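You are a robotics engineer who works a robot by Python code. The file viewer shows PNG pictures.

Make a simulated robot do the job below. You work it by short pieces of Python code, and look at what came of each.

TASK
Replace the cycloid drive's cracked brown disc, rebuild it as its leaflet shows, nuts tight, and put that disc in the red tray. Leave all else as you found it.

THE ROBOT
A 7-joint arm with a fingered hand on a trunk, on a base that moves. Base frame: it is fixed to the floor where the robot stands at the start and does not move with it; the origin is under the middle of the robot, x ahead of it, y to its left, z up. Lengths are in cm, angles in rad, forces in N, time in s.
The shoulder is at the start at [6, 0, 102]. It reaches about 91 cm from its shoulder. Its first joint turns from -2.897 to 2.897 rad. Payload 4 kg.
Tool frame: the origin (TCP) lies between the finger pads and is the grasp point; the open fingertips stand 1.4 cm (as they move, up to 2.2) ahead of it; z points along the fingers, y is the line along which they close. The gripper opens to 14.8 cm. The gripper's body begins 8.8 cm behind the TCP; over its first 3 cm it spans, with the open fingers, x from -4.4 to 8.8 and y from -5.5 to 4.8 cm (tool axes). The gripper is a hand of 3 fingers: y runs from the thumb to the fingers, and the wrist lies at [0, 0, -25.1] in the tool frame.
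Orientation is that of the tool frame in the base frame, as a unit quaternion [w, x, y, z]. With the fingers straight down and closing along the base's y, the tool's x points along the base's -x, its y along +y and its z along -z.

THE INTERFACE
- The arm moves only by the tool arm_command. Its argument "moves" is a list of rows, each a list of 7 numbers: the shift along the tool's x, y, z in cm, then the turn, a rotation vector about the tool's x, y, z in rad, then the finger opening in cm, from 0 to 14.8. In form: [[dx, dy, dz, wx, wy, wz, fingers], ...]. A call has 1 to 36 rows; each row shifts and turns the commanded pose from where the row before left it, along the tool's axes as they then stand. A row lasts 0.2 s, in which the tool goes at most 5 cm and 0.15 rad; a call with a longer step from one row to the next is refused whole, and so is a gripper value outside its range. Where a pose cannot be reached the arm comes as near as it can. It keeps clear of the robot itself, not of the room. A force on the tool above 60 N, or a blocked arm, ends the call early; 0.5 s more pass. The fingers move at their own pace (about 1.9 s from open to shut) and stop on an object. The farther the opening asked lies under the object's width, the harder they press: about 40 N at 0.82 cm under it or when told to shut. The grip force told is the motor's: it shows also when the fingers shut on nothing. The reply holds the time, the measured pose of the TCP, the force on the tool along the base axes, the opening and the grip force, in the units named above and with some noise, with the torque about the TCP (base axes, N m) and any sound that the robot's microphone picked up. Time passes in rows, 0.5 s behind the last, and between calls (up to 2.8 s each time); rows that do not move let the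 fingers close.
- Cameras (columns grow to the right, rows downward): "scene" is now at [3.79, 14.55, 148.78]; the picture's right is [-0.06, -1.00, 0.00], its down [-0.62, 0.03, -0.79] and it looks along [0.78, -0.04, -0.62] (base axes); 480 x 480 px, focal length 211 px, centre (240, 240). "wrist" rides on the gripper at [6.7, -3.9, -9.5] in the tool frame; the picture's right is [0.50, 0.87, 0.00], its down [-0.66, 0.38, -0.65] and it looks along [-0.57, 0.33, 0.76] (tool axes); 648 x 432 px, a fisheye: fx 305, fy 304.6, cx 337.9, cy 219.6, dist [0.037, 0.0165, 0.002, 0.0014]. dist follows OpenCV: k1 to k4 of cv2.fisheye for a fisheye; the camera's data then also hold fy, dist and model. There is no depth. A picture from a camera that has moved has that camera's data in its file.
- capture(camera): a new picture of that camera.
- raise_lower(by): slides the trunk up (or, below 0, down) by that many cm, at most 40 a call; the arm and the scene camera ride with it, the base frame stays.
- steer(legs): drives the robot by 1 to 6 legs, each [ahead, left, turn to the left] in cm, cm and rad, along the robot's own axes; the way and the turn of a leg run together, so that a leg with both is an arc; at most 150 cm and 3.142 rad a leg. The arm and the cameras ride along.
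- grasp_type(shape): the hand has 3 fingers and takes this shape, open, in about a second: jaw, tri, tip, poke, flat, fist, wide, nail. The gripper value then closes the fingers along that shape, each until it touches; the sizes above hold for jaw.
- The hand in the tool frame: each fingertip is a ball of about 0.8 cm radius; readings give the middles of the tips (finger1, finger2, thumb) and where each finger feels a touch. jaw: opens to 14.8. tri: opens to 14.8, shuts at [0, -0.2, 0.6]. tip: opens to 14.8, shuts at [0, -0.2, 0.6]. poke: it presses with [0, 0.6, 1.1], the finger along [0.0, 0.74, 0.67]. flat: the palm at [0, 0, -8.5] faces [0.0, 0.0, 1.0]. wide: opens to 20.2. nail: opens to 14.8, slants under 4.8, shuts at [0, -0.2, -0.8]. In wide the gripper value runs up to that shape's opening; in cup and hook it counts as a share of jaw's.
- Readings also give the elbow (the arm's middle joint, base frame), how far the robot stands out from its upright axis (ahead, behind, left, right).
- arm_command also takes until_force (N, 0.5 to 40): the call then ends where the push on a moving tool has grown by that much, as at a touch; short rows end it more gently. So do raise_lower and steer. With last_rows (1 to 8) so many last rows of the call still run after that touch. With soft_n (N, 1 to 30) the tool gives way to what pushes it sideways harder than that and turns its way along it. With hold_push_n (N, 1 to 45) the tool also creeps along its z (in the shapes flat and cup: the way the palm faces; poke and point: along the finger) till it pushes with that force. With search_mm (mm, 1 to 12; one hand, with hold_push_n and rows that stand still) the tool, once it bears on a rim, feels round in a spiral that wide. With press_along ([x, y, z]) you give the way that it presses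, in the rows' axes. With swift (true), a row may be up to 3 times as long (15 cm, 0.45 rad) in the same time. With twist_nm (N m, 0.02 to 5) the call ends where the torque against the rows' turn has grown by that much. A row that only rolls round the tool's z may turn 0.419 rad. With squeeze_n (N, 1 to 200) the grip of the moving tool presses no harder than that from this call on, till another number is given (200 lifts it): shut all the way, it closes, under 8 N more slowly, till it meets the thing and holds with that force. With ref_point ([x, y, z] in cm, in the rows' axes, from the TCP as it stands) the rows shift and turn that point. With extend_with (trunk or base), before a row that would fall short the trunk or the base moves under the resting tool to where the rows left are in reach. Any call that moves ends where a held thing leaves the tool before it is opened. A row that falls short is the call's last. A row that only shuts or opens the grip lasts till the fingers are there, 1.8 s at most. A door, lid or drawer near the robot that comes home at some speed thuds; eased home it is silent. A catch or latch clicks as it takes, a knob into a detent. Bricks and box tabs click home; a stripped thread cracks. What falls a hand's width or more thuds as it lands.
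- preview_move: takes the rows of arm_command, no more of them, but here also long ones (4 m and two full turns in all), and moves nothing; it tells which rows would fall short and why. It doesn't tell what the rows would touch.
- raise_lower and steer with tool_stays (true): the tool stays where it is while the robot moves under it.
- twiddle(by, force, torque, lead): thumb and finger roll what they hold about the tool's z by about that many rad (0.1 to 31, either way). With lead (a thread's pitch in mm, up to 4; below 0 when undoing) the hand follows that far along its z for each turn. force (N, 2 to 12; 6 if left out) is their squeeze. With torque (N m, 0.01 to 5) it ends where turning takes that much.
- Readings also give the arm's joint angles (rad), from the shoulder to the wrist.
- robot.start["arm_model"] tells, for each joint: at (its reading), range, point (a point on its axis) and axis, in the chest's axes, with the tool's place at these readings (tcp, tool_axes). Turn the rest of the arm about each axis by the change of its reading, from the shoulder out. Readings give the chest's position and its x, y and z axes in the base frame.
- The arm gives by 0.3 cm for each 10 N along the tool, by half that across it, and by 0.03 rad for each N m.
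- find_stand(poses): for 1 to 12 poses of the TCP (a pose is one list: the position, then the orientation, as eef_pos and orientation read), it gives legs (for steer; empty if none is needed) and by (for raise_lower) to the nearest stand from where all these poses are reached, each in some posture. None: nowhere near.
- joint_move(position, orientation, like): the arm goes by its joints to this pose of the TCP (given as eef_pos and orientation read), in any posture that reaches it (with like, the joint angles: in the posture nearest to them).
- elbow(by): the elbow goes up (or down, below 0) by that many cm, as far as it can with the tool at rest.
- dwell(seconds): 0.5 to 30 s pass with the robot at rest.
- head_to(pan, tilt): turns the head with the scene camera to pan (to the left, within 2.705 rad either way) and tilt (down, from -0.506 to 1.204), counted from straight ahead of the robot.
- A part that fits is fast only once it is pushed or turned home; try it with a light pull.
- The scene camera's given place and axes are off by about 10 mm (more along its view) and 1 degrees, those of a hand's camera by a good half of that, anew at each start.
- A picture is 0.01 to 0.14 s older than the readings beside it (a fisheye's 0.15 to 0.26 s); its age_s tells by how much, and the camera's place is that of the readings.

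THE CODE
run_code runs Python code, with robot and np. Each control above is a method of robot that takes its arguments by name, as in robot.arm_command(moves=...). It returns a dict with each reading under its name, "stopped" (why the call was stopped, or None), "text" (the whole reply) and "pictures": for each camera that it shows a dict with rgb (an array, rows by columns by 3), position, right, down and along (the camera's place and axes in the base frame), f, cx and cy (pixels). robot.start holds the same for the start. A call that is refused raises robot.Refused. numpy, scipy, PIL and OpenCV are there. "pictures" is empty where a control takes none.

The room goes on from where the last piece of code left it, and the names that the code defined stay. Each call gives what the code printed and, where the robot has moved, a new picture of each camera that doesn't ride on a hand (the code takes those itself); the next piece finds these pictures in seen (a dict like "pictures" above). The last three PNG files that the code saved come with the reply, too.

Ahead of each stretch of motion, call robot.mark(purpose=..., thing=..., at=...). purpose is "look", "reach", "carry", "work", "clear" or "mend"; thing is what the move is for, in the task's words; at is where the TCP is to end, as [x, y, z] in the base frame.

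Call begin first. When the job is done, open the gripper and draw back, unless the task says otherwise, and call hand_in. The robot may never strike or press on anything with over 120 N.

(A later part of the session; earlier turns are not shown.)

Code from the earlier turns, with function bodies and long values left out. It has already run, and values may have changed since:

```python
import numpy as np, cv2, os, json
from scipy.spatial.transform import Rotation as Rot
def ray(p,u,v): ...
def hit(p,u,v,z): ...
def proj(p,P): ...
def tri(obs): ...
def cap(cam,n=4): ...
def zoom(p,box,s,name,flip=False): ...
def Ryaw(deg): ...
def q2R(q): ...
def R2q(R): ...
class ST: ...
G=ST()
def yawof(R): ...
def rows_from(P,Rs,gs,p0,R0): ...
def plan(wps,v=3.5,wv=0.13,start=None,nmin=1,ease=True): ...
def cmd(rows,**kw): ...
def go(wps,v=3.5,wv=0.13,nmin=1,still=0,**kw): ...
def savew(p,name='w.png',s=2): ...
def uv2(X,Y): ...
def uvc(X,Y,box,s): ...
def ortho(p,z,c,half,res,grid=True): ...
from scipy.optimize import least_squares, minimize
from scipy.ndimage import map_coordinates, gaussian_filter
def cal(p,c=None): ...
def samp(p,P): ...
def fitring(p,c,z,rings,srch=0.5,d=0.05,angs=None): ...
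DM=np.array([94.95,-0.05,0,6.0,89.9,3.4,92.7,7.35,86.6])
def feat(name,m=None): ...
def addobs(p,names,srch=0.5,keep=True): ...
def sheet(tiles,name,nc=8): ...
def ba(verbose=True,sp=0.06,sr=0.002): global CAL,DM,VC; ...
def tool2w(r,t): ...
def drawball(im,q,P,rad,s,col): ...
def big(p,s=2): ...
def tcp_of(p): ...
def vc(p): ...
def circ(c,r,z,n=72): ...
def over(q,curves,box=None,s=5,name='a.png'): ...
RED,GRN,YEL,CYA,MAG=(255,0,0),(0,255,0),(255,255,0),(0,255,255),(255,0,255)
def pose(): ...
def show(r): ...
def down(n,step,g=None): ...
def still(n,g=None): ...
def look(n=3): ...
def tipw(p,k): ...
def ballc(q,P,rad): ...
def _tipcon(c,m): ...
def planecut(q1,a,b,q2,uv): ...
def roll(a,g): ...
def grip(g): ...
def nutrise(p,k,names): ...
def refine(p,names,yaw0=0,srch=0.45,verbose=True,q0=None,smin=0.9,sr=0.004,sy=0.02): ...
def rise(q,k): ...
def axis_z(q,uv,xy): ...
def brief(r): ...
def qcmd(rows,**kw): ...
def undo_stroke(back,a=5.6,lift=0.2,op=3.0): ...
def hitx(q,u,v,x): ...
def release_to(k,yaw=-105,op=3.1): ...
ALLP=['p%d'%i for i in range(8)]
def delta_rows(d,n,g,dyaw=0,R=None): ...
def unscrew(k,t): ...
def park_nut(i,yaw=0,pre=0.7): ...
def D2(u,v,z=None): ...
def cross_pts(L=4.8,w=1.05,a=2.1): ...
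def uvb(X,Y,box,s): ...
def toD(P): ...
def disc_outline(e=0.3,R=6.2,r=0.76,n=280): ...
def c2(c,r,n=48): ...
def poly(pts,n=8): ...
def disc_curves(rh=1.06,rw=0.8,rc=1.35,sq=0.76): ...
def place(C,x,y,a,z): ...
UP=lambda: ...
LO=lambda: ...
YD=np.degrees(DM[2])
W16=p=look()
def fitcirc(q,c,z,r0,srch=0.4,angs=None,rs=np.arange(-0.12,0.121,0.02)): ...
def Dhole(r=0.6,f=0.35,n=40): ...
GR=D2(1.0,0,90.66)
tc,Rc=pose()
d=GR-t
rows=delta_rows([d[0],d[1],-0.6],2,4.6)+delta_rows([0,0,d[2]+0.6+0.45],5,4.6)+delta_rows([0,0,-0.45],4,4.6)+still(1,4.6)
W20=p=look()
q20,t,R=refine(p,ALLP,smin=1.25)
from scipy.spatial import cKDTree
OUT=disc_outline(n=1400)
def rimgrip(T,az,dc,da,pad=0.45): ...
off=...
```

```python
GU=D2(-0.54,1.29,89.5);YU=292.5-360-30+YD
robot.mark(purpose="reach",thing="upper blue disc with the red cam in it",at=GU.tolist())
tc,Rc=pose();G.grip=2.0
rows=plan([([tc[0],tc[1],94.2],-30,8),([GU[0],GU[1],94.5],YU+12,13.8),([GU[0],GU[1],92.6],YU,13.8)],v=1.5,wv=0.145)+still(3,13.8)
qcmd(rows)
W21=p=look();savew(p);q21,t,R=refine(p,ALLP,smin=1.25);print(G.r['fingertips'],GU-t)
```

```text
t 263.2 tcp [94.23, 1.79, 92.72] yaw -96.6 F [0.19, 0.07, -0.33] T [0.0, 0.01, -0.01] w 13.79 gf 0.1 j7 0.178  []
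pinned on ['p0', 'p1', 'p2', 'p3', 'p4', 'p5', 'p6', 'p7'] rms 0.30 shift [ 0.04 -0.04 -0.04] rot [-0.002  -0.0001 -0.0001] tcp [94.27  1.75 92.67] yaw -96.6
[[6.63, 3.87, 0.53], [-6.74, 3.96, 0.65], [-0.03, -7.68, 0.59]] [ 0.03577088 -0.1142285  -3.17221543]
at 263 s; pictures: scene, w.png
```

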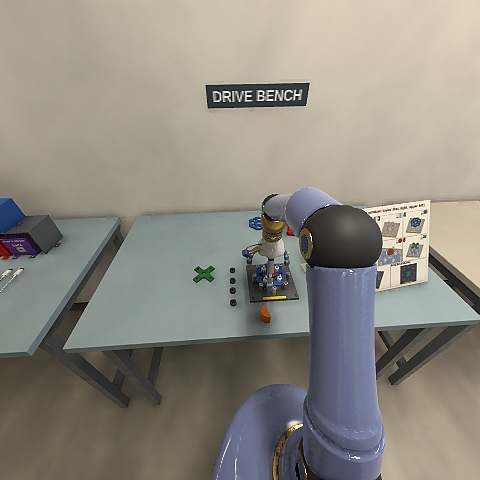

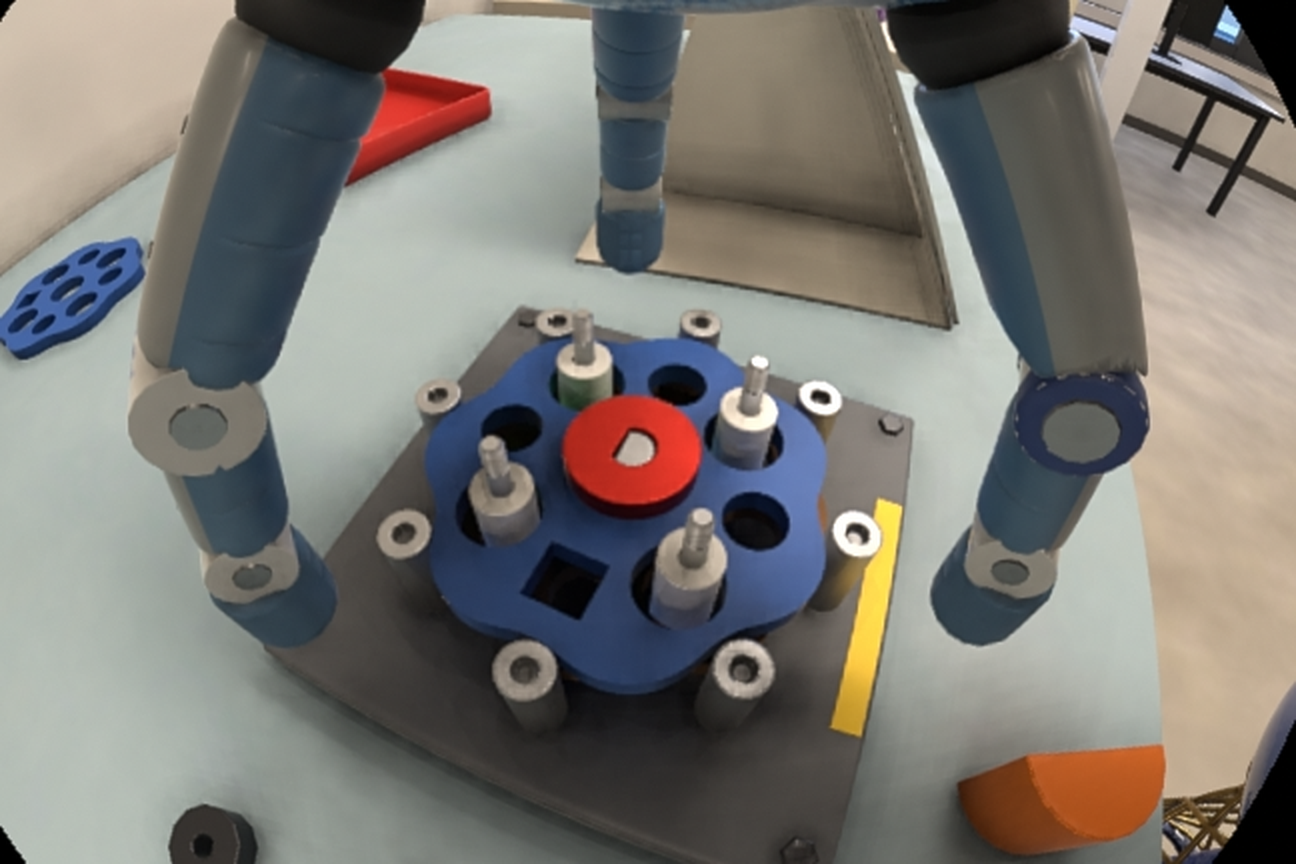

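```python
def resample(C,step=0.12):
    s=np.r_[0,np.cumsum(np.linalg.norm(np.diff(C,axis=0),axis=1))];keep=np.r_[True,np.diff(s)>1e-9];C=C[keep];s=s[keep]
    u=np.arange(step/2,s[-1],step);f=lambda u:np.c_[np.interp(u,s,C[:,0]),np.interp(u,s,C[:,1])]
    P=f(u);T=f(u+0.02)-f(u-0.02);T/=np.linalg.norm(T,axis=1)[:,None];return P,np.c_[T[:,1],-T[:,0]]
def body(x,P,z=0):
    """x: X,Y,Z(top face),yaw,tiltx,tilty"""
    R=Rot.from_rotvec([x[4],x[5],0])*Rot.from_euler('z',x[3]);return x[:3]+R.apply(np.c_[P,np.full(len(P),z)])
def fit_shape(qs,curves,x0,free=(0,1,3),rngs=(0.3,0.15,0.1,0.08),isobj=None,verbose=True,prior=None):
    if isinstance(qs,dict): qs=[qs]
    PN=[resample(C) for C in curves];P=np.vstack([a for a,b in PN]);N=np.vstack([b for a,b in PN])
    sgn=np.concatenate([np.full(len(a),1 if i==0 else -1) for i,(a,b) in enumerate(PN)]);N=N*sgn[:,None]  # N points out of the material
    x=np.array(x0,float);free=list(free)
    for rng in rngs:
        data=[]
        for q in qs:
            im=np.sqrt(q['rgb'].astype(np.float32));o=np.arange(-rng-0.1,rng+0.101,0.02)
            X=body(x,(P[:,None]+o[None,:,None]*N[:,None]).reshape(-1,2));uv=proj(q,X)
            v=np.stack([map_coordinates(im[...,k],[uv[:,1],uv[:,0]],order=1,mode='nearest') for k in range(3)],-1).reshape(len(P),len(o),3)
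            g=np.linalg.norm(v[:,4:]-v[:,:-4],axis=2);oo=o[2:-2];g=g[:,3:-3];oo=oo[3:-3]
            j=np.argmax(g,1);ok=(j>0)&(j<len(oo)-1)&(g.max(1)>0.5);jj=np.clip(j,1,len(oo)-2);I=np.arange(len(P))
            a,b,c=g[I,jj-1],g[I,jj],g[I,jj+1];off=oo[jj]+0.02*np.clip((a-c)/(2*(a-2*b+c)-1e-9),-1,1)
            u0=proj(q,body(x,P));ok&=(u0[:,0]>3)&(u0[:,0]<644)&(u0[:,1]>3)&(u0[:,1]<428)
            if isobj is not None:
                col=v[I,np.clip(jj+5-5,0,None)]**2;ok&=isobj(col)
            ob=proj(q,body(x,P+off[:,None]*N));T=np.c_[-N[:,1],N[:,0]];tt=proj(q,body(x,P+0.05*T))-u0;nn=np.c_[tt[:,1],-tt[:,0]];nn/=np.linalg.norm(nn,axis=1)[:,None]
            data.append((q,ok,ob,nn))
        def res(y):
            xx=x.copy();xx[free]=y
            r=[(((proj(q,body(xx,P[ok]))-ob[ok])*nn[ok]).sum(1)) for q,ok,ob,nn in data]
            if prior is not None: r.append(((xx-np.array(x0))/np.array(prior))[free])
            return np.concatenate(r)
        o_=least_squares(res,x[free],loss='cauchy',f_scale=0.6);x[free]=o_.x
    if verbose: print('fit',np.round(x[:3],2),'yaw %.2f'%np.degrees(x[3]),'tilt',np.round(x[4:],3),'n',len(o_.fun),'of',len(P)*len(qs),'med px %.2f'%np.median(np.abs(o_.fun)))
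    return x
isblue=lambda c:(c[:,2]>1.55*c[:,0])&(c[:,2]>1.25*c[:,1])&(c[:,2]>45)
def disc_curves(rh=1.15,rw=0.85,rc=1.35,sq=0.76,ro=0.76,center=True):
    cs=[disc_outline(r=ro)]+([c2((0,0),rc)] if center else [])
    cs+=[c2(3.5*np.array([np.cos(a),np.sin(a)]),rh) for a in np.pi/4+np.arange(4)*np.pi/2]
    cs+=[c2(3.6*np.array([np.cos(a),np.sin(a)]),rw) for a in np.arange(1,4)*np.pi/2]
    cs+=[poly([(3.55-sq,-sq),(3.55+sq,-sq),(3.55+sq,sq),(3.55-sq,sq)])]
    return cs
def rel(x): return toD(x[:3]).tolist(),round(float(np.degrees(x[3]-DM[2])),2)
DC=disc_curves(center=False)
xU=fit_shape(q21,DC,[*UP()[:2],89.25,UP()[2],0,0],free=(0,1,2,3),isobj=isblue);print(rel(xU))
over(q21,[(body(xU,C),YEL) for C in DC]+[(body(xU,DC[0],-0.75),RED)],s=6,name='a.png');
d=GU-t
rows=delta_rows([d[0],d[1],-0.6],1,13.8)+delta_rows([0,0,d[2]+0.6+0.4],3,13.8)+delta_rows([0,0,-0.4],2,13.8)+still(1,13.8)
qcmd(rows,until_force=4)
if not G.r['stopped']: cmd(grip(0)+still(2,0),squeeze_n=14)
W22=p=look();savew(p);q22,t,R=refine(p,ALLP,smin=1.25)
```

```text
fit [94.88  0.59 89.21] yaw 88.15 tilt [0. 0.] n 549 of 720 med px 0.22
([0.02, 0.24, 89.21], 87.39)
t 265.1 tcp [94.18, 1.52, 89.33] yaw -96.6 F [0.4, 0.2, 0.3] T [0.01, 0.01, 0.04] w 13.79 gf 0.1 j7 0.176  []
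t 268.5 tcp [94.25, 1.65, 89.46] (read [94.45, 1.49, 89.53] ) yaw -96.6 tilt(-0.001,0.001) F [2.9, 1.6, -0.6] T [-0.03, 0.01, 0.04] w 10.58 gf 13.9 stop None
    tips [[4.83, 2.72, 0.67], [-5.89, 3.38, 0.66], [-0.09, -5.59, 0.59]]
    mean force: [0.65, 0.23, -0.08]
    touch: [[4.44, 2.51, 0.63], [-5.52, 3.01, 0.67], [-0.15, -5.15, 0.47]]
pinned on ['p1', 'p2', 'p3', 'p5', 'p6'] rms 0.16 shift [ 0.07 -0.02 -0.08] rot [-0.      0.0004  0.0026] tcp [94.32  1.63 89.38] yaw -96.5
at 269 s; pictures: scene, a.png, w.png
```

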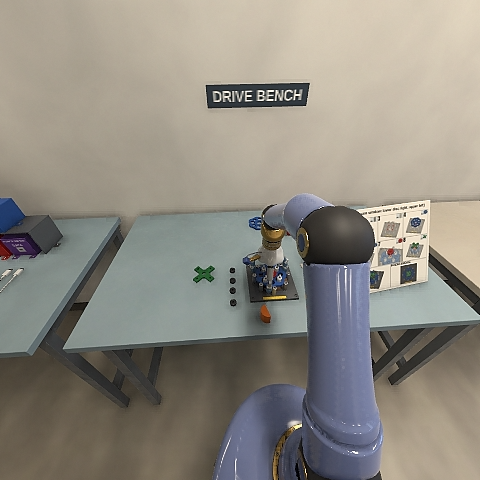

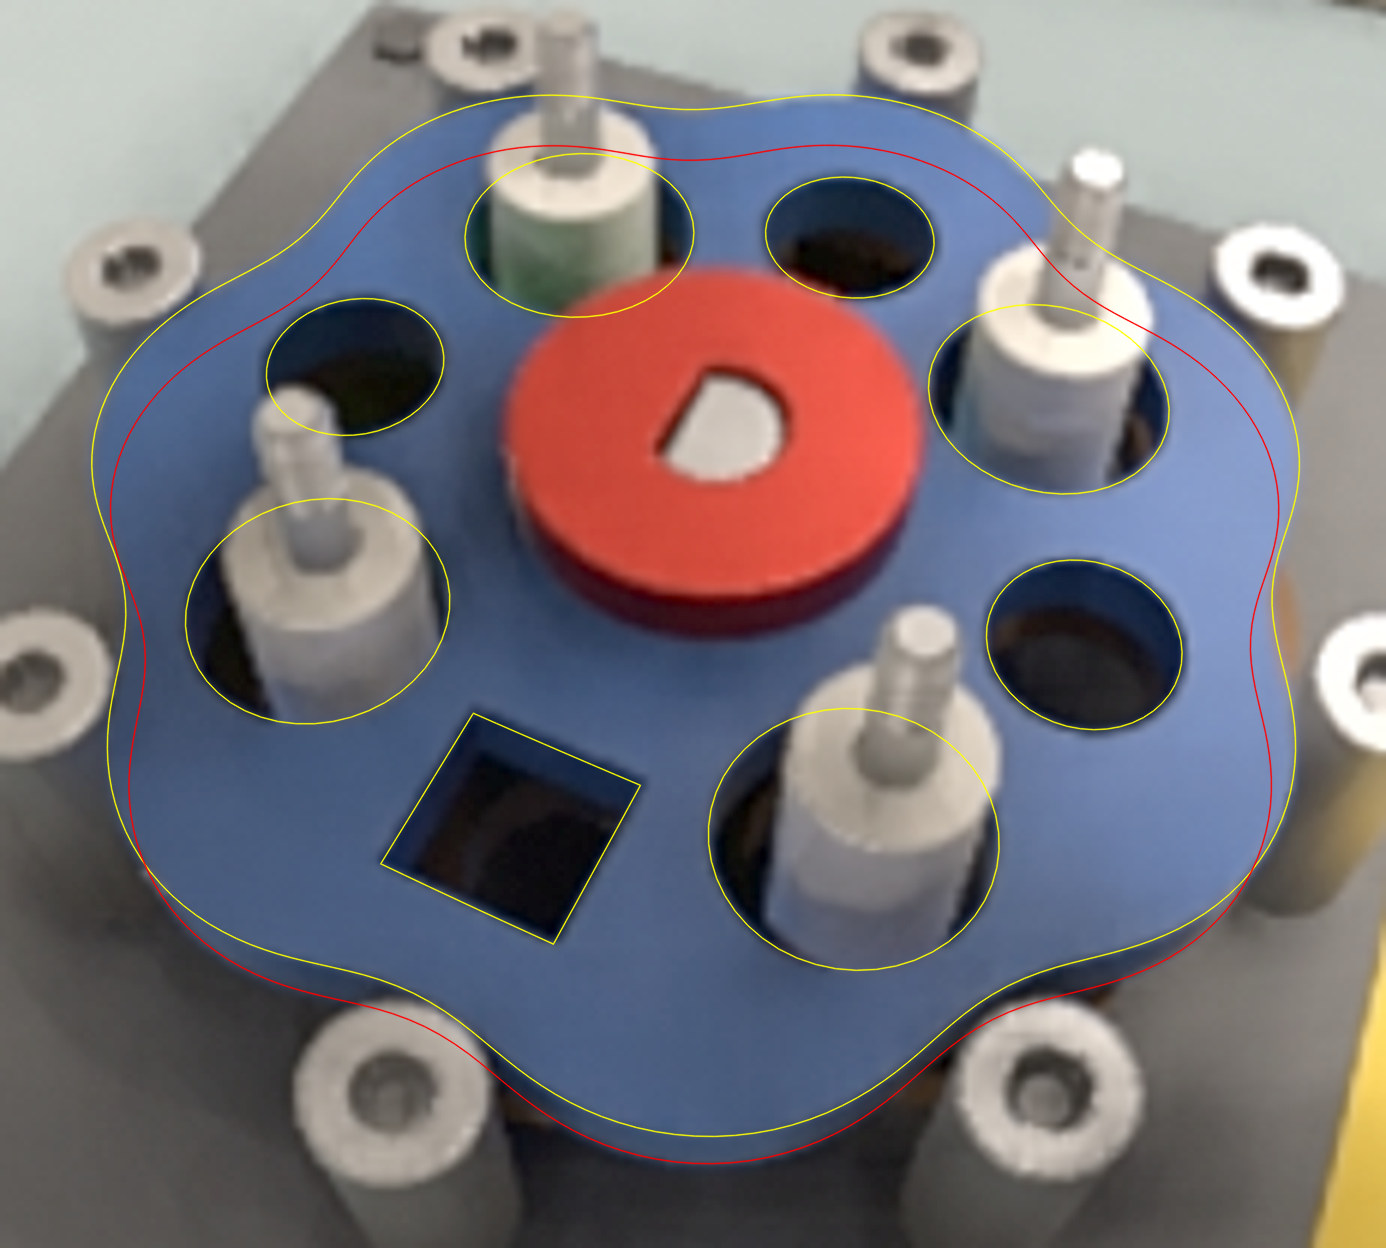

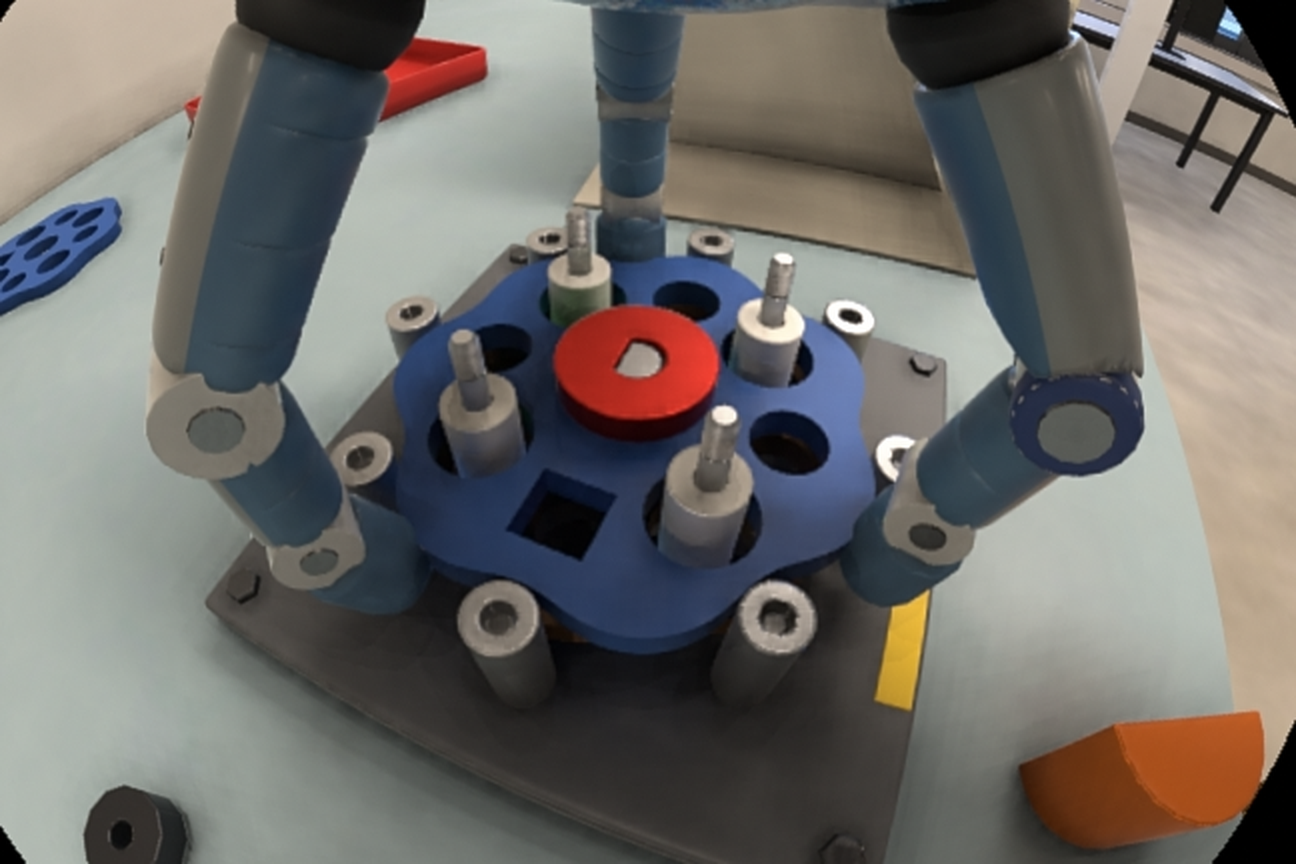

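```python
x22=fit_shape(q22,DC,xU,free=(0,1,2,3),isobj=isblue);print(rel(x22))
robot.mark(purpose="carry",thing="upper disc with the red cam, onto the cross",at=[99.6,26.8,86.7])
cmd(down(4,-0.15,0)+down(6,-0.25,0)+still(1,0),until_force=8)
W23=p=look();savew(p);q23,t,R=refine(p,ALLP,smin=1.25)
x23=fit_shape(q23,DC,x22+[0,0,t[2]-89.38,0,0,0],free=(0,1,2,3,4,5),isobj=isblue);print(rel(x23))
```

```text
fit [94.8   0.57 89.19] yaw 89.73 tilt [0. 0.] n 501 of 720 med px 0.25
([-0.07, 0.22, 89.19], 88.97)
t 271.4 tcp [94.42, 1.53, 91.71] (read [94.41, 1.57, 91.64] ) yaw -96.7 tilt(-0.002,0.001) F [-0.5, -0.7, -1.3] T [0.02, -0.01, -0.01] w 10.56 gf 13.5 stop None
    tips [[4.78, 2.73, 0.61], [-5.88, 3.39, 0.76], [-0.09, -5.59, 0.59]]
    touch: [[4.38, 2.51, 0.57], [-5.46, 3.06, 0.72], [-0.08, -5.01, 0.58]]
pinned on ['p2', 'p3'] rms 0.05 shift [-0.07  0.03 -0.14] rot [-0.0003 -0.0001 -0.0008] tcp [94.35  1.56 91.57] yaw -96.7
fit [94.76  0.44 91.35] yaw 89.07 tilt [0.003 0.003] n 639 of 720 med px 0.23
([-0.1, 0.09, 91.35], 88.31)
at 271 s; pictures: scene, w.png
```

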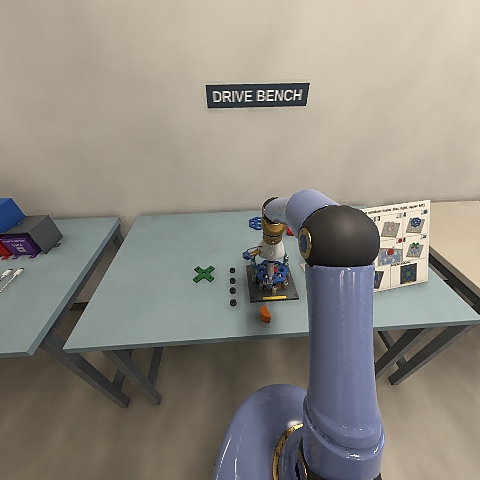

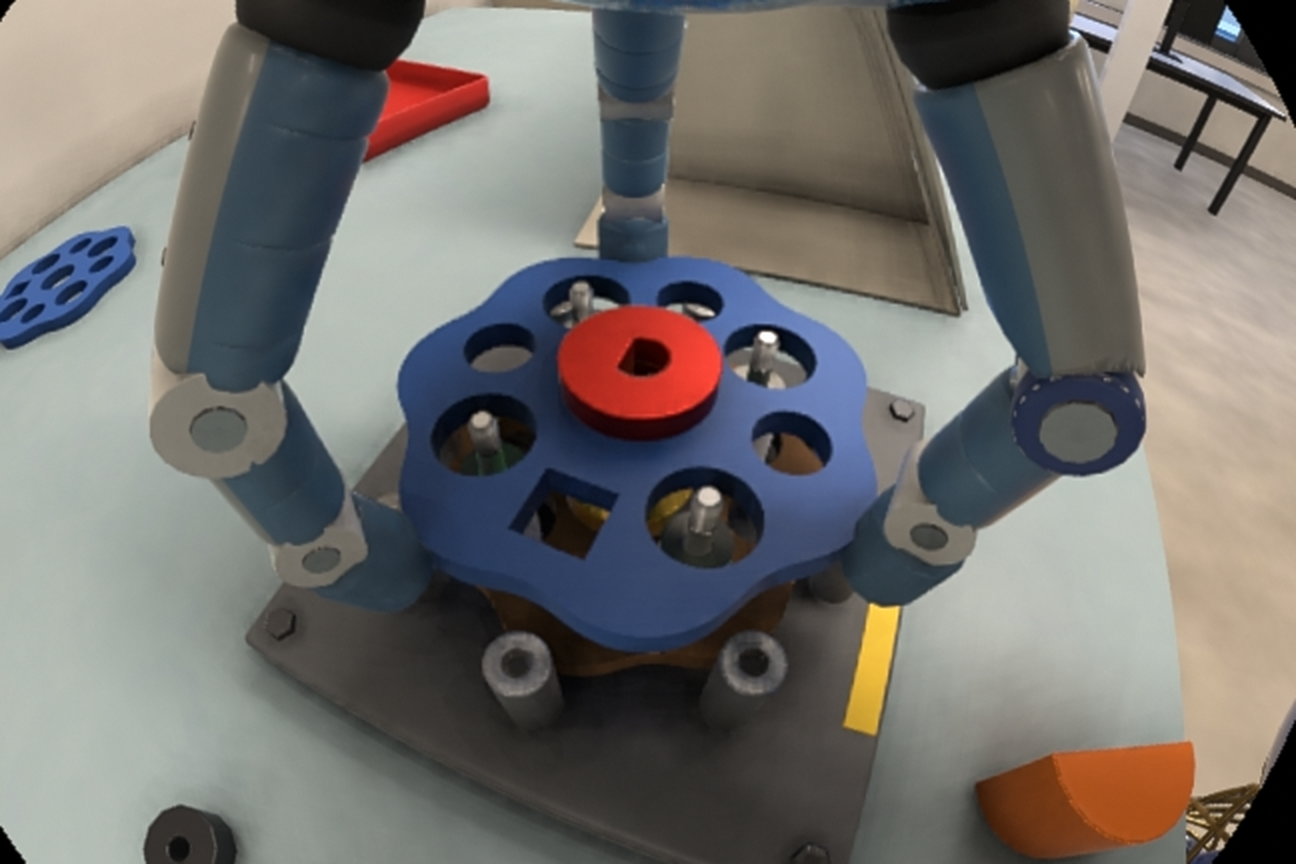

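```python
q16=cal(W16);t16,_=tcp_of(W16)
isgreen=lambda c:(c[:,1]>1.3*c[:,0])&(c[:,1]>1.3*c[:,2])
def cross_curves(L=4.72,w=1.05,a=2.1,rc=0.75,rh=0.31):
    return [cross_pts(L,w,a),c2((0,0),rc)]+[c2(3.5*np.array([np.cos(t),np.sin(t)]),rh) for t in np.pi/4+np.arange(4)*np.pi/2]
CC=cross_curves()
xX=fit_shape(q16,CC,[t16[0]+1.63,t16[1],85.8,DM[2],0,0],free=(0,1,2,3),isobj=isgreen)
offU=x23[:2]-t[:2];tg=xX[:2]-offU;print(tg)
tc,Rc=pose()
rows=delta_rows([0,0.05,1.8],3,0)
rows+=plan([([tc[0],tc[1]+0.3,95.2],YU,0),([96.5,13,95.2],YU,0),([tg[0],tg[1]-1,90.5],YU,0),([tg[0],tg[1],87.4],YU,0)],v=2.4,start=(tc+[0,0.05,1.8],Rc))
qcmd(rows)
cmd(down(10,0.1,0),until_force=2.5)
W24=p=look();savew(p)
```

```text
fit [100.14  25.75  86.01] yaw 0.58 tilt [0. 0.] n 262 of 401 med px 0.47
[99.72363471 26.86152275]
t 275.5 tcp [99.67, 27.1, 87.32] yaw -96.7 F [0.6, 0.9, -0.3] T [-0.01, -0.02, -0.01] w 10.52 gf 14.0 j7 0.621  []
t 277.8 tcp [99.62, 26.98, 86.66] (read [99.83, 26.98, 86.57] ) yaw -96.6 tilt(-0.000,0.000) F [0.7, -0.4, -1.1] T [-0.05, 0.01, 0.02] w 10.52 gf 14.0 stop stopped in row 9: the force on the tool changed by as much as was asked; the commanded pose now lies on the row's line, as far along as the tool got
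    tips [[4.78, 2.73, 0.61], [-5.81, 3.37, 0.71], [-0.09, -5.59, 0.59]]
    touch: [[4.31, 2.59, 0.64], [-5.52, 2.98, 0.71], [-0.16, -5.13, 0.64]]
    stopped in row 9: the force on the tool changed by as much as was asked; the commanded pose now lies on the row's line, as far along as the tool got
at 278 s; pictures: scene, w.png
```

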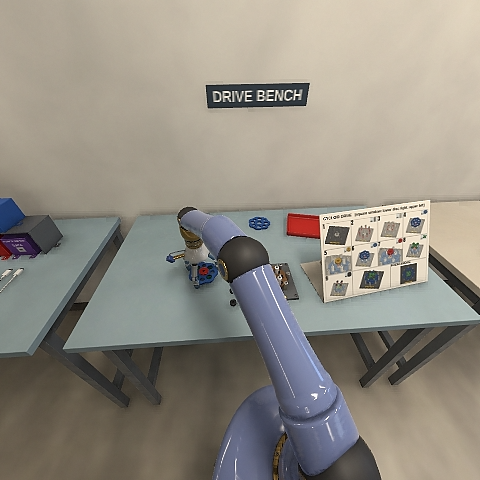

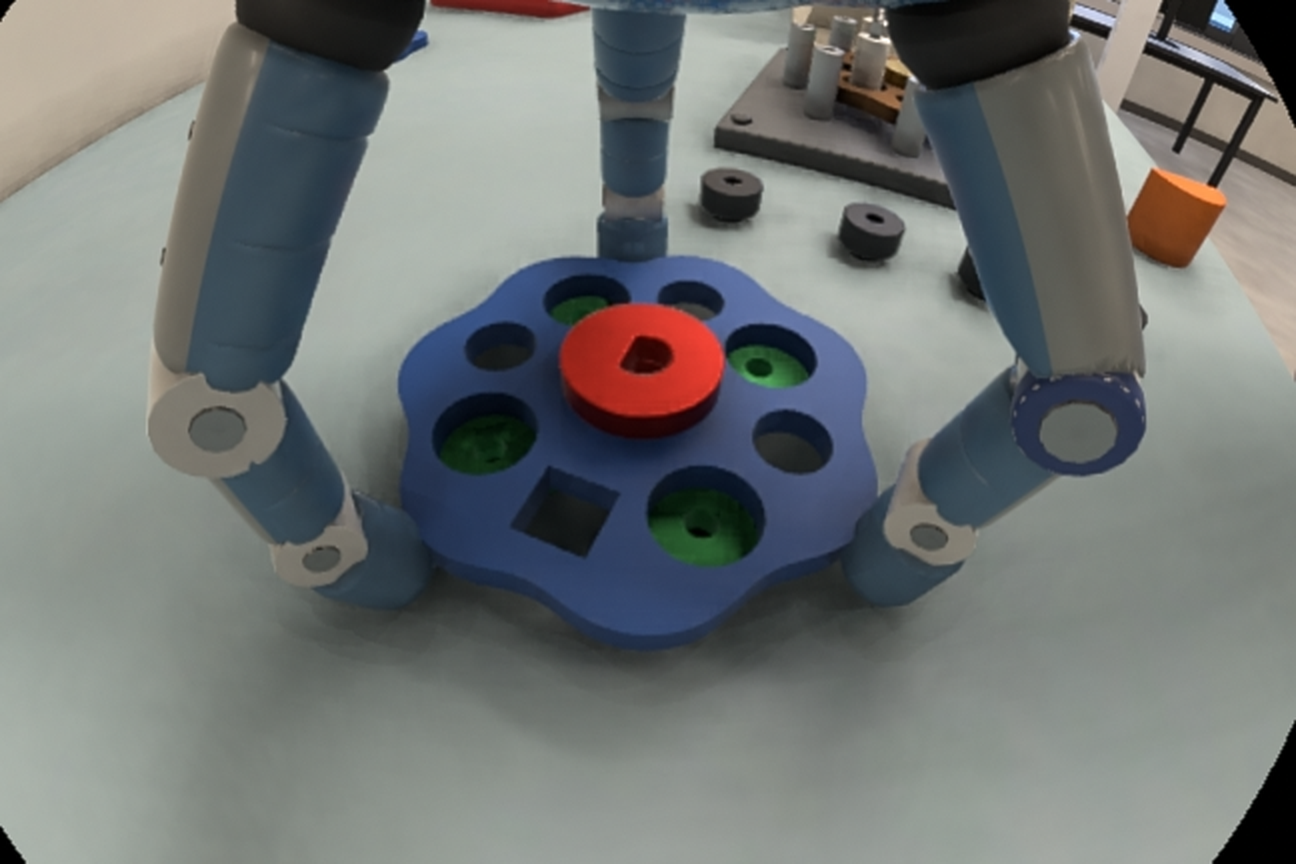

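```python
GY=D2(1.1,0,89.0);robot.mark(purpose="reach",thing="yellow cam",at=GY.tolist())
tc,Rc=pose();PARKU=(tc.copy(),Rc);G.grip=13.8
rows=grip(13.8)+plan([([tc[0],tc[1],90],YU,13.8),([tc[0]-0.6,tc[1]-4,95],YU+15,11),([96.5,5,96.8],-45,4.7),([GY[0],GY[1],94.3],-30+YD,4.7)],v=3,wv=0.14)+still(2,4.7)
qcmd(rows)
W25=p=look();savew(p);q25,t,R=refine(p,ALLP,smin=1.25);print(G.r['fingertips'])
for z in (88.3,88.5,88.7):
    c,r_,s=fitcirc(q25,DM[:2],z,1.78);print('flange',toD(c),round(r_,2),round(s,2))
isbrown=lambda c:(c[:,0]>1.25*c[:,1])&(c[:,1]>1.2*c[:,2])
xB=fit_shape(q25,DC,[*LO()[:2],87.5,LO()[2],0,0],free=(0,1,2,3),isobj=isbrown);print(rel(xB))
over(q25,[(body(xB,C),YEL) for C in DC]+[(body(xB,DC[0],-0.75),RED),(circ(DM[:2],1.8,88.45),GRN),(circ(DM[:2],1.8,87.55),GRN),(place(Dhole(0.58),DM[0],DM[1],DM[2],90.0),CYA)],s=7,name='a.png');
```

```text
t 282.2 tcp [95.77, 0.25, 94.33] yaw -29.5 F [-0.06, 0.16, -0.02] T [0.01, 0.01, -0.01] w 4.64 gf 0.0 j7 -0.934  []
pinned on ['p1', 'p2', 'p3', 'p4', 'p5', 'p6', 'p7'] rms 0.20 shift [ 0.08 -0.02 -0.09] rot [-0.0012  0.0044  0.0007] tcp [95.86  0.24 94.24] yaw -29.5
[[2.68, 1.46, 0.61], [-2.67, 1.62, 0.58], [-0.05, -3.11, 0.58]]
flange [ 8.00e-02 -1.00e-02  8.83e+01] 1.82 0.95
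flange [-2.00e-02 -1.00e-02  8.85e+01] 1.8 0.95
flange [-0.11 -0.   88.7 ] 1.78 0.95
fit [9.488e+01 5.000e-02 8.759e+01] yaw -89.15 tilt [0. 0.] n 494 of 720 med px 0.29
([0.01, -0.3, 87.59], -89.91)
at 282 s; pictures: scene, w.png, a.png
```

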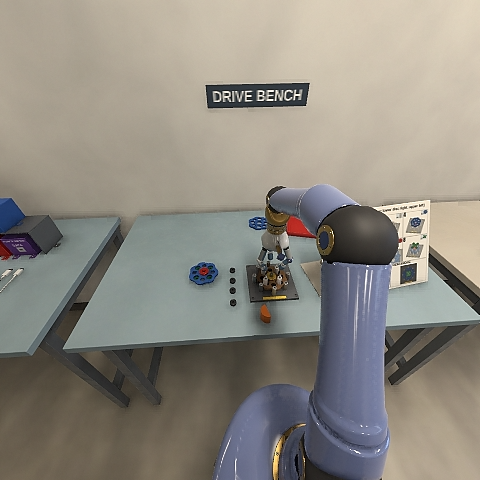

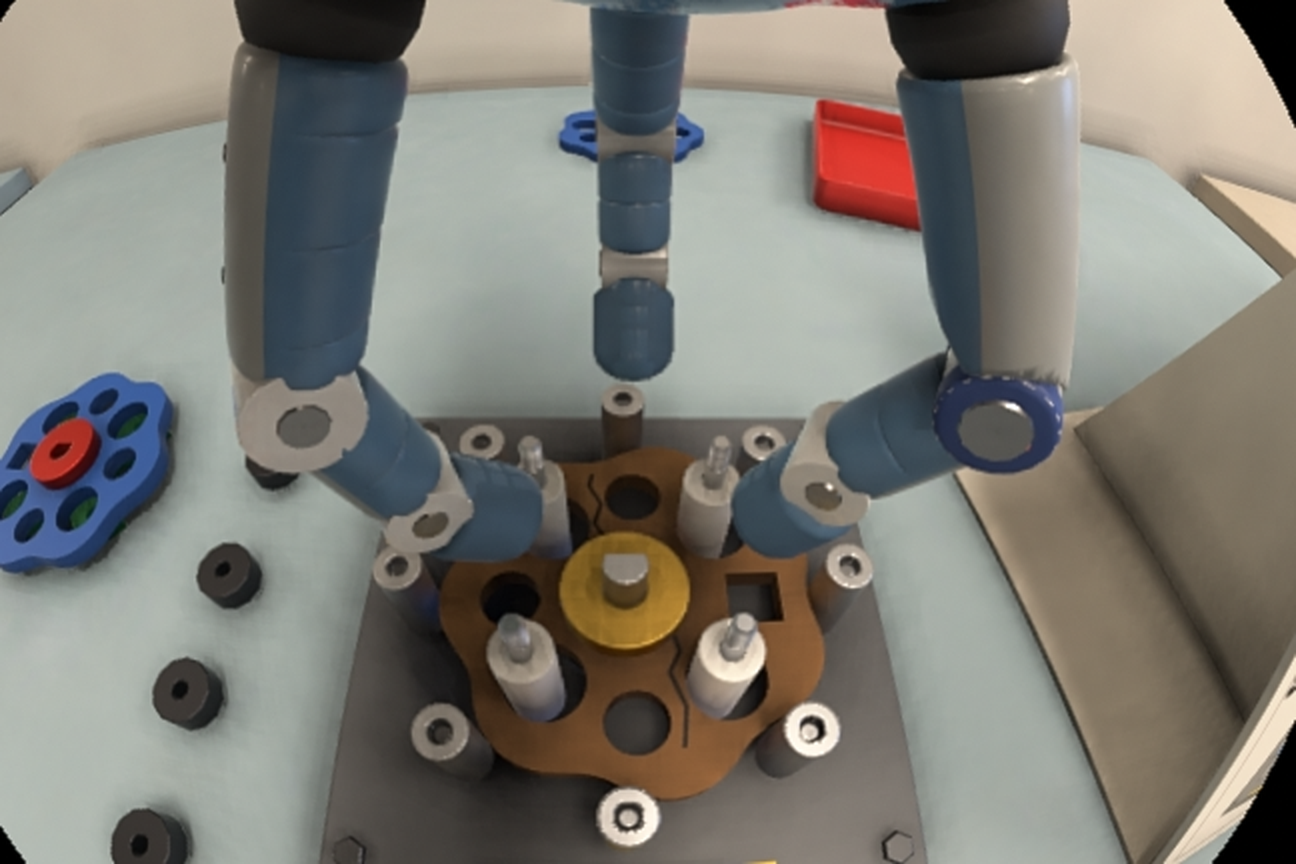

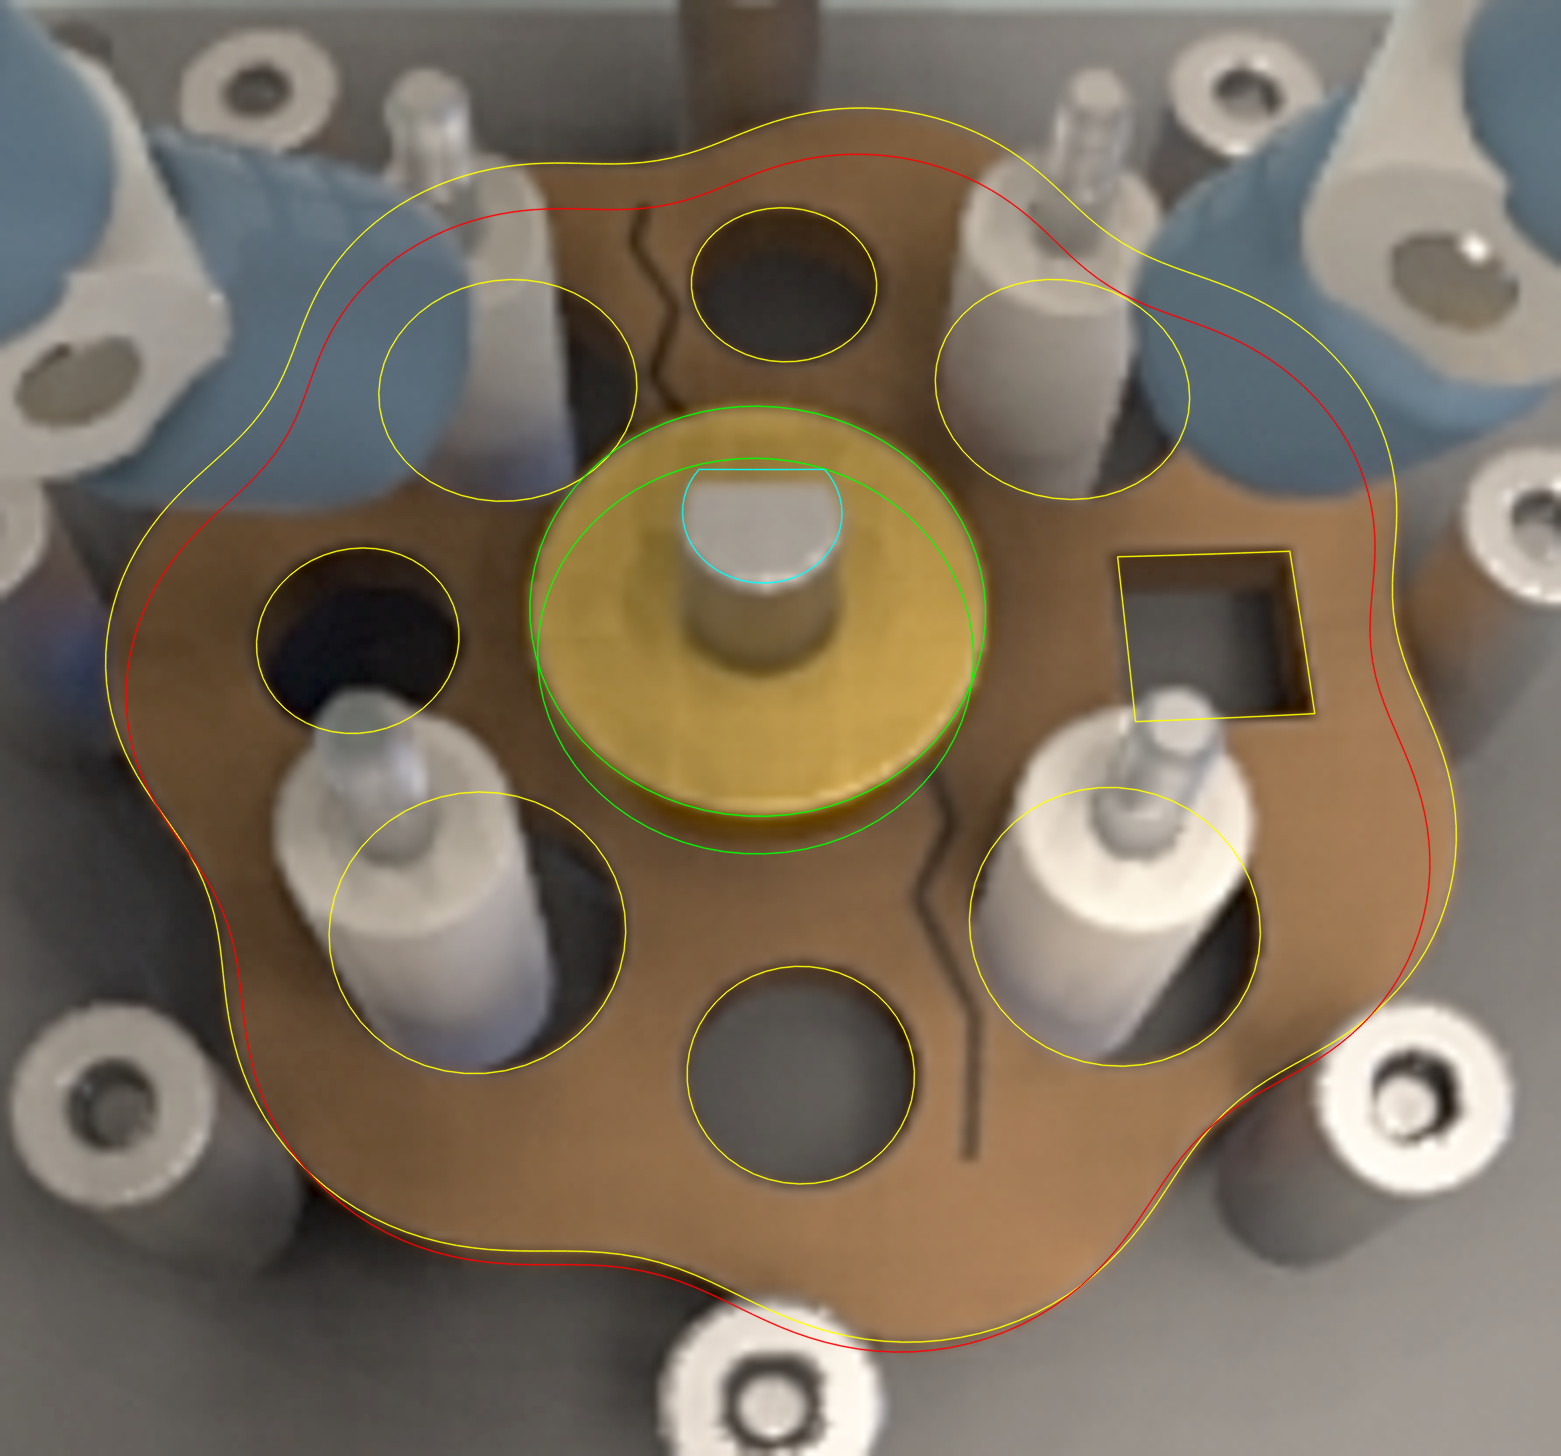

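```python
GB=D2(0.54,-1.29,87.85);YB=-37.5+YD
robot.mark(purpose="reach",thing="cracked brown disc with the yellow cam in it",at=GB.tolist())
tc,Rc=pose();off=t-tc
rows=plan([(np.r_[GB[:2],94.0]-off,YB,13.8)],v=0.4,ease=False)+plan([(np.r_[GB[:2],91.6]-off,YB,13.8)],v=0.9,start=(np.r_[GB[:2],94.0]-off,Ryaw(YB)))
for r_ in rows[-4:]: r_[6]=13.8
qcmd(rows+still(3,13.8))
W26=p=look();savew(p,'a.png');q26,t,R=refine(p,ALLP,smin=1.25);print(G.r['fingertips'],GB-t)
d=GB-t
rows=delta_rows([d[0],d[1],-0.6],1,13.8)+delta_rows([0,0,d[2]+0.6+0.4],4,13.8)+delta_rows([0,0,-0.4],2,13.8)+still(1,13.8)
qcmd(rows,until_force=4)
if not G.r['stopped']: cmd(grip(0)+still(2,0),squeeze_n=14)
W27=p=look();savew(p);q27,t,R=refine(p,ALLP,smin=1.25)
x27=fit_shape(q27,DC,xB,free=(0,1,2,3),isobj=isbrown);print(rel(x27))
```

```text
t 284.5 tcp [95.34, -0.79, 91.69] yaw -36.7 F [0.06, 0.31, 0.23] T [-0.02, -0.01, -0.01] w 13.7 gf 0.0 j7 -0.84  []
pinned on ['p1', 'p2', 'p3', 'p4', 'p5', 'p6', 'p7'] rms 0.24 shift [ 0.03 -0.02 -0.04] rot [-0.0029 -0.0019 -0.0017] tcp [95.37 -0.81 91.65] yaw -36.8
[[6.6, 3.91, 0.63], [-6.77, 3.81, 0.55], [-0.02, -7.7, 0.62]] [ 0.05279167 -0.12168918 -3.800604  ]
t 286.6 tcp [95.49, -1.02, 87.91] yaw -36.8 F [-0.2, 0.2, -0.4] T [0.02, -0.01, -0.02] w 13.7 gf 0.1 j7 -0.833  []
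t 289.5 tcp [95.49, -0.98, 87.93] (read [95.6, -1.06, 87.88] ) yaw -36.8 tilt(0.003,0.003) F [0.0, 0.8, 0.3] T [-0.06, 0.02, 0.03] w 10.44 gf 14.5 stop None
    tips [[5.99, 3.42, 0.62], [-4.75, 2.62, 0.62], [-0.02, -5.68, 0.67]]
    mean force: [-0.03, 0.33, -0.1]
    touch: [[5.47, 3.23, 0.59], [-4.23, 2.44, 0.62], [0.05, -5.22, 0.54]]
pinned on ['p3', 'p4', 'p5', 'p6'] rms 0.29 shift [-0.06  0.   -0.06] rot [-0.0013 -0.0029 -0.0019] tcp [95.43 -0.98 87.87] yaw -36.9
fit [94.87 -0.   87.6 ] yaw -90.31 tilt [0. 0.] n 471 of 720 med px 0.30
([0.0, -0.35, 87.6], -91.08)
at 290 s; pictures: scene, a.png, w.png
```

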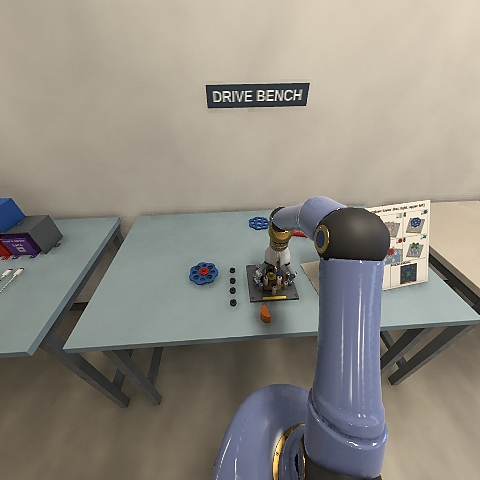

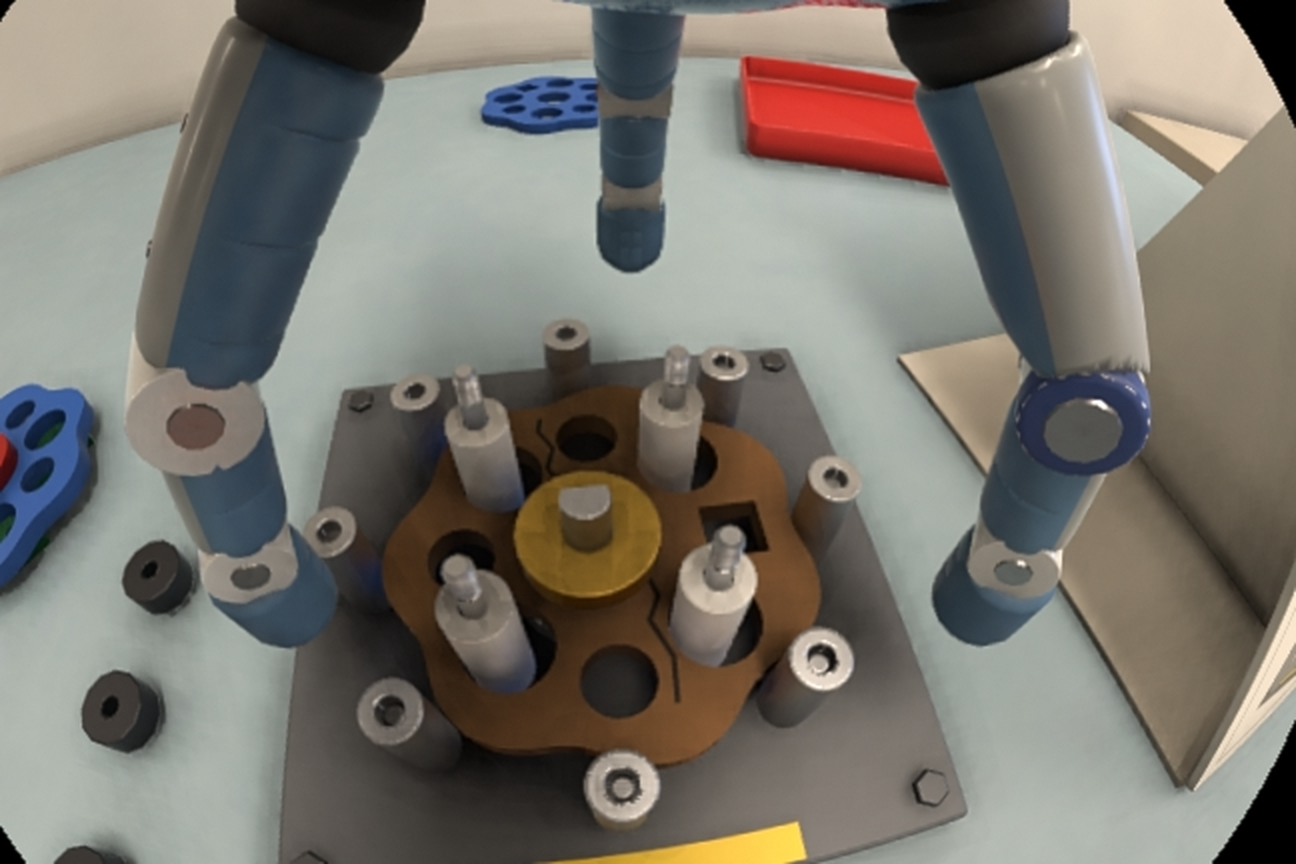

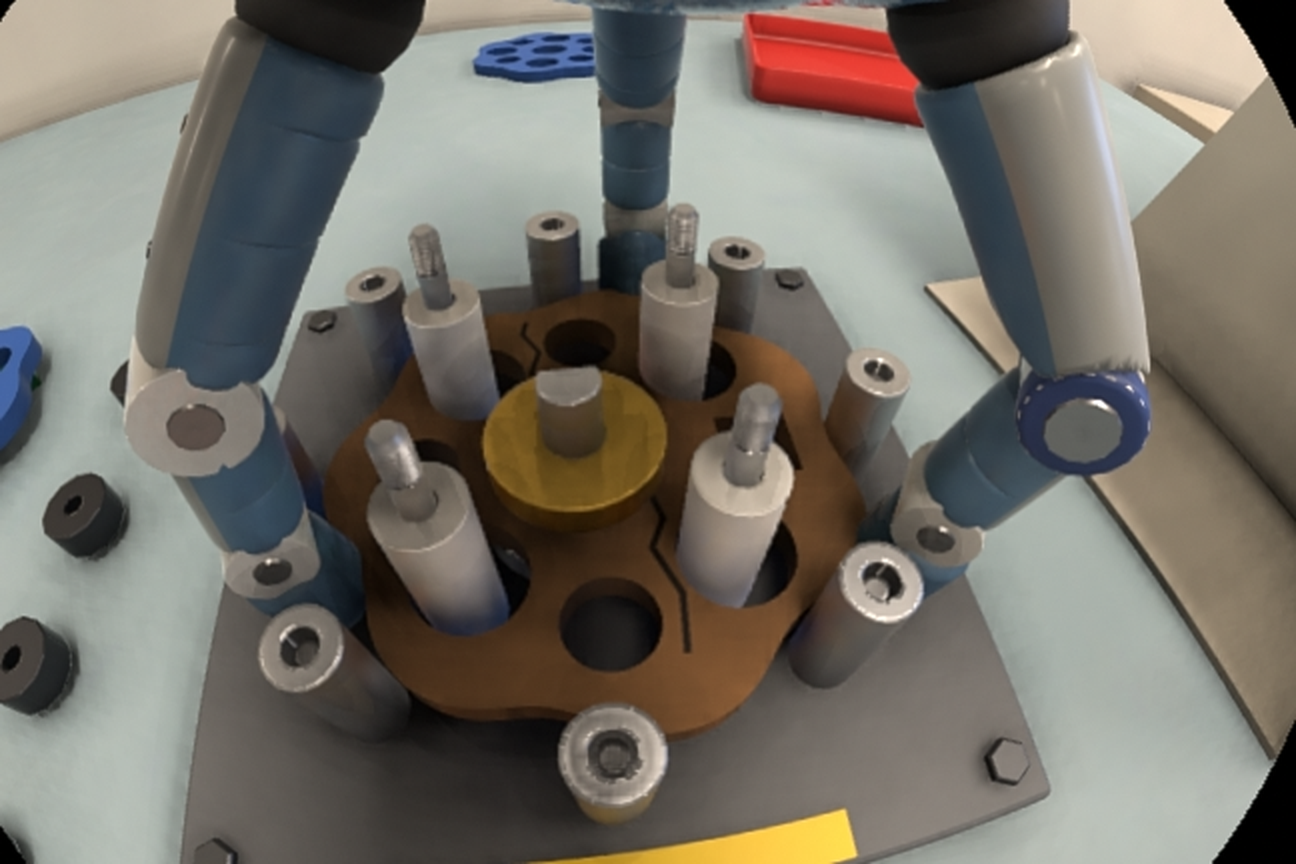

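```python
robot.mark(purpose="carry",thing="cracked brown disc, out of the drive to the bench",at=[86,28,86.5])
cmd(delta_rows([0,0.04,0.45],3,0)+down(11,-0.28,0)+still(1,0),until_force=8)
W28=p=look();savew(p);q28,t,R=refine(p,ALLP,smin=1.1)
x28=fit_shape(q28,DC,x27+[0,0,t[2]-87.87,0,0,0],free=(0,1,2,3,4,5),isobj=isbrown);print(rel(x28))
```

```text
t 292.7 tcp [95.33, -0.82, 91.35] (read [95.54, -1.01, 91.32] ) yaw -36.7 tilt(0.002,0.003) F [0.2, -0.3, -2.0] T [-0.03, -0.06, 0.01] w 10.42 gf 14.0 stop None
    tips [[5.99, 3.42, 0.62], [-4.75, 2.62, 0.62], [-0.02, -5.68, 0.67]]
    touch: [[5.55, 3.29, 0.71], [-4.17, 2.57, 0.56], [0.11, -5.21, 0.61]]
pinned on ['p3', 'p4', 'p5'] rms 0.10 shift [ 0.06 -0.05 -0.2 ] rot [-0.0006 -0.0005 -0.0009] tcp [95.39 -0.87 91.14] yaw -36.8
fit [94.83  0.12 90.84] yaw -90.31 tilt [0.001 0.001] n 635 of 720 med px 0.26
([-0.03, -0.23, 90.84], -91.08)
at 293 s; pictures: scene, w.png
```

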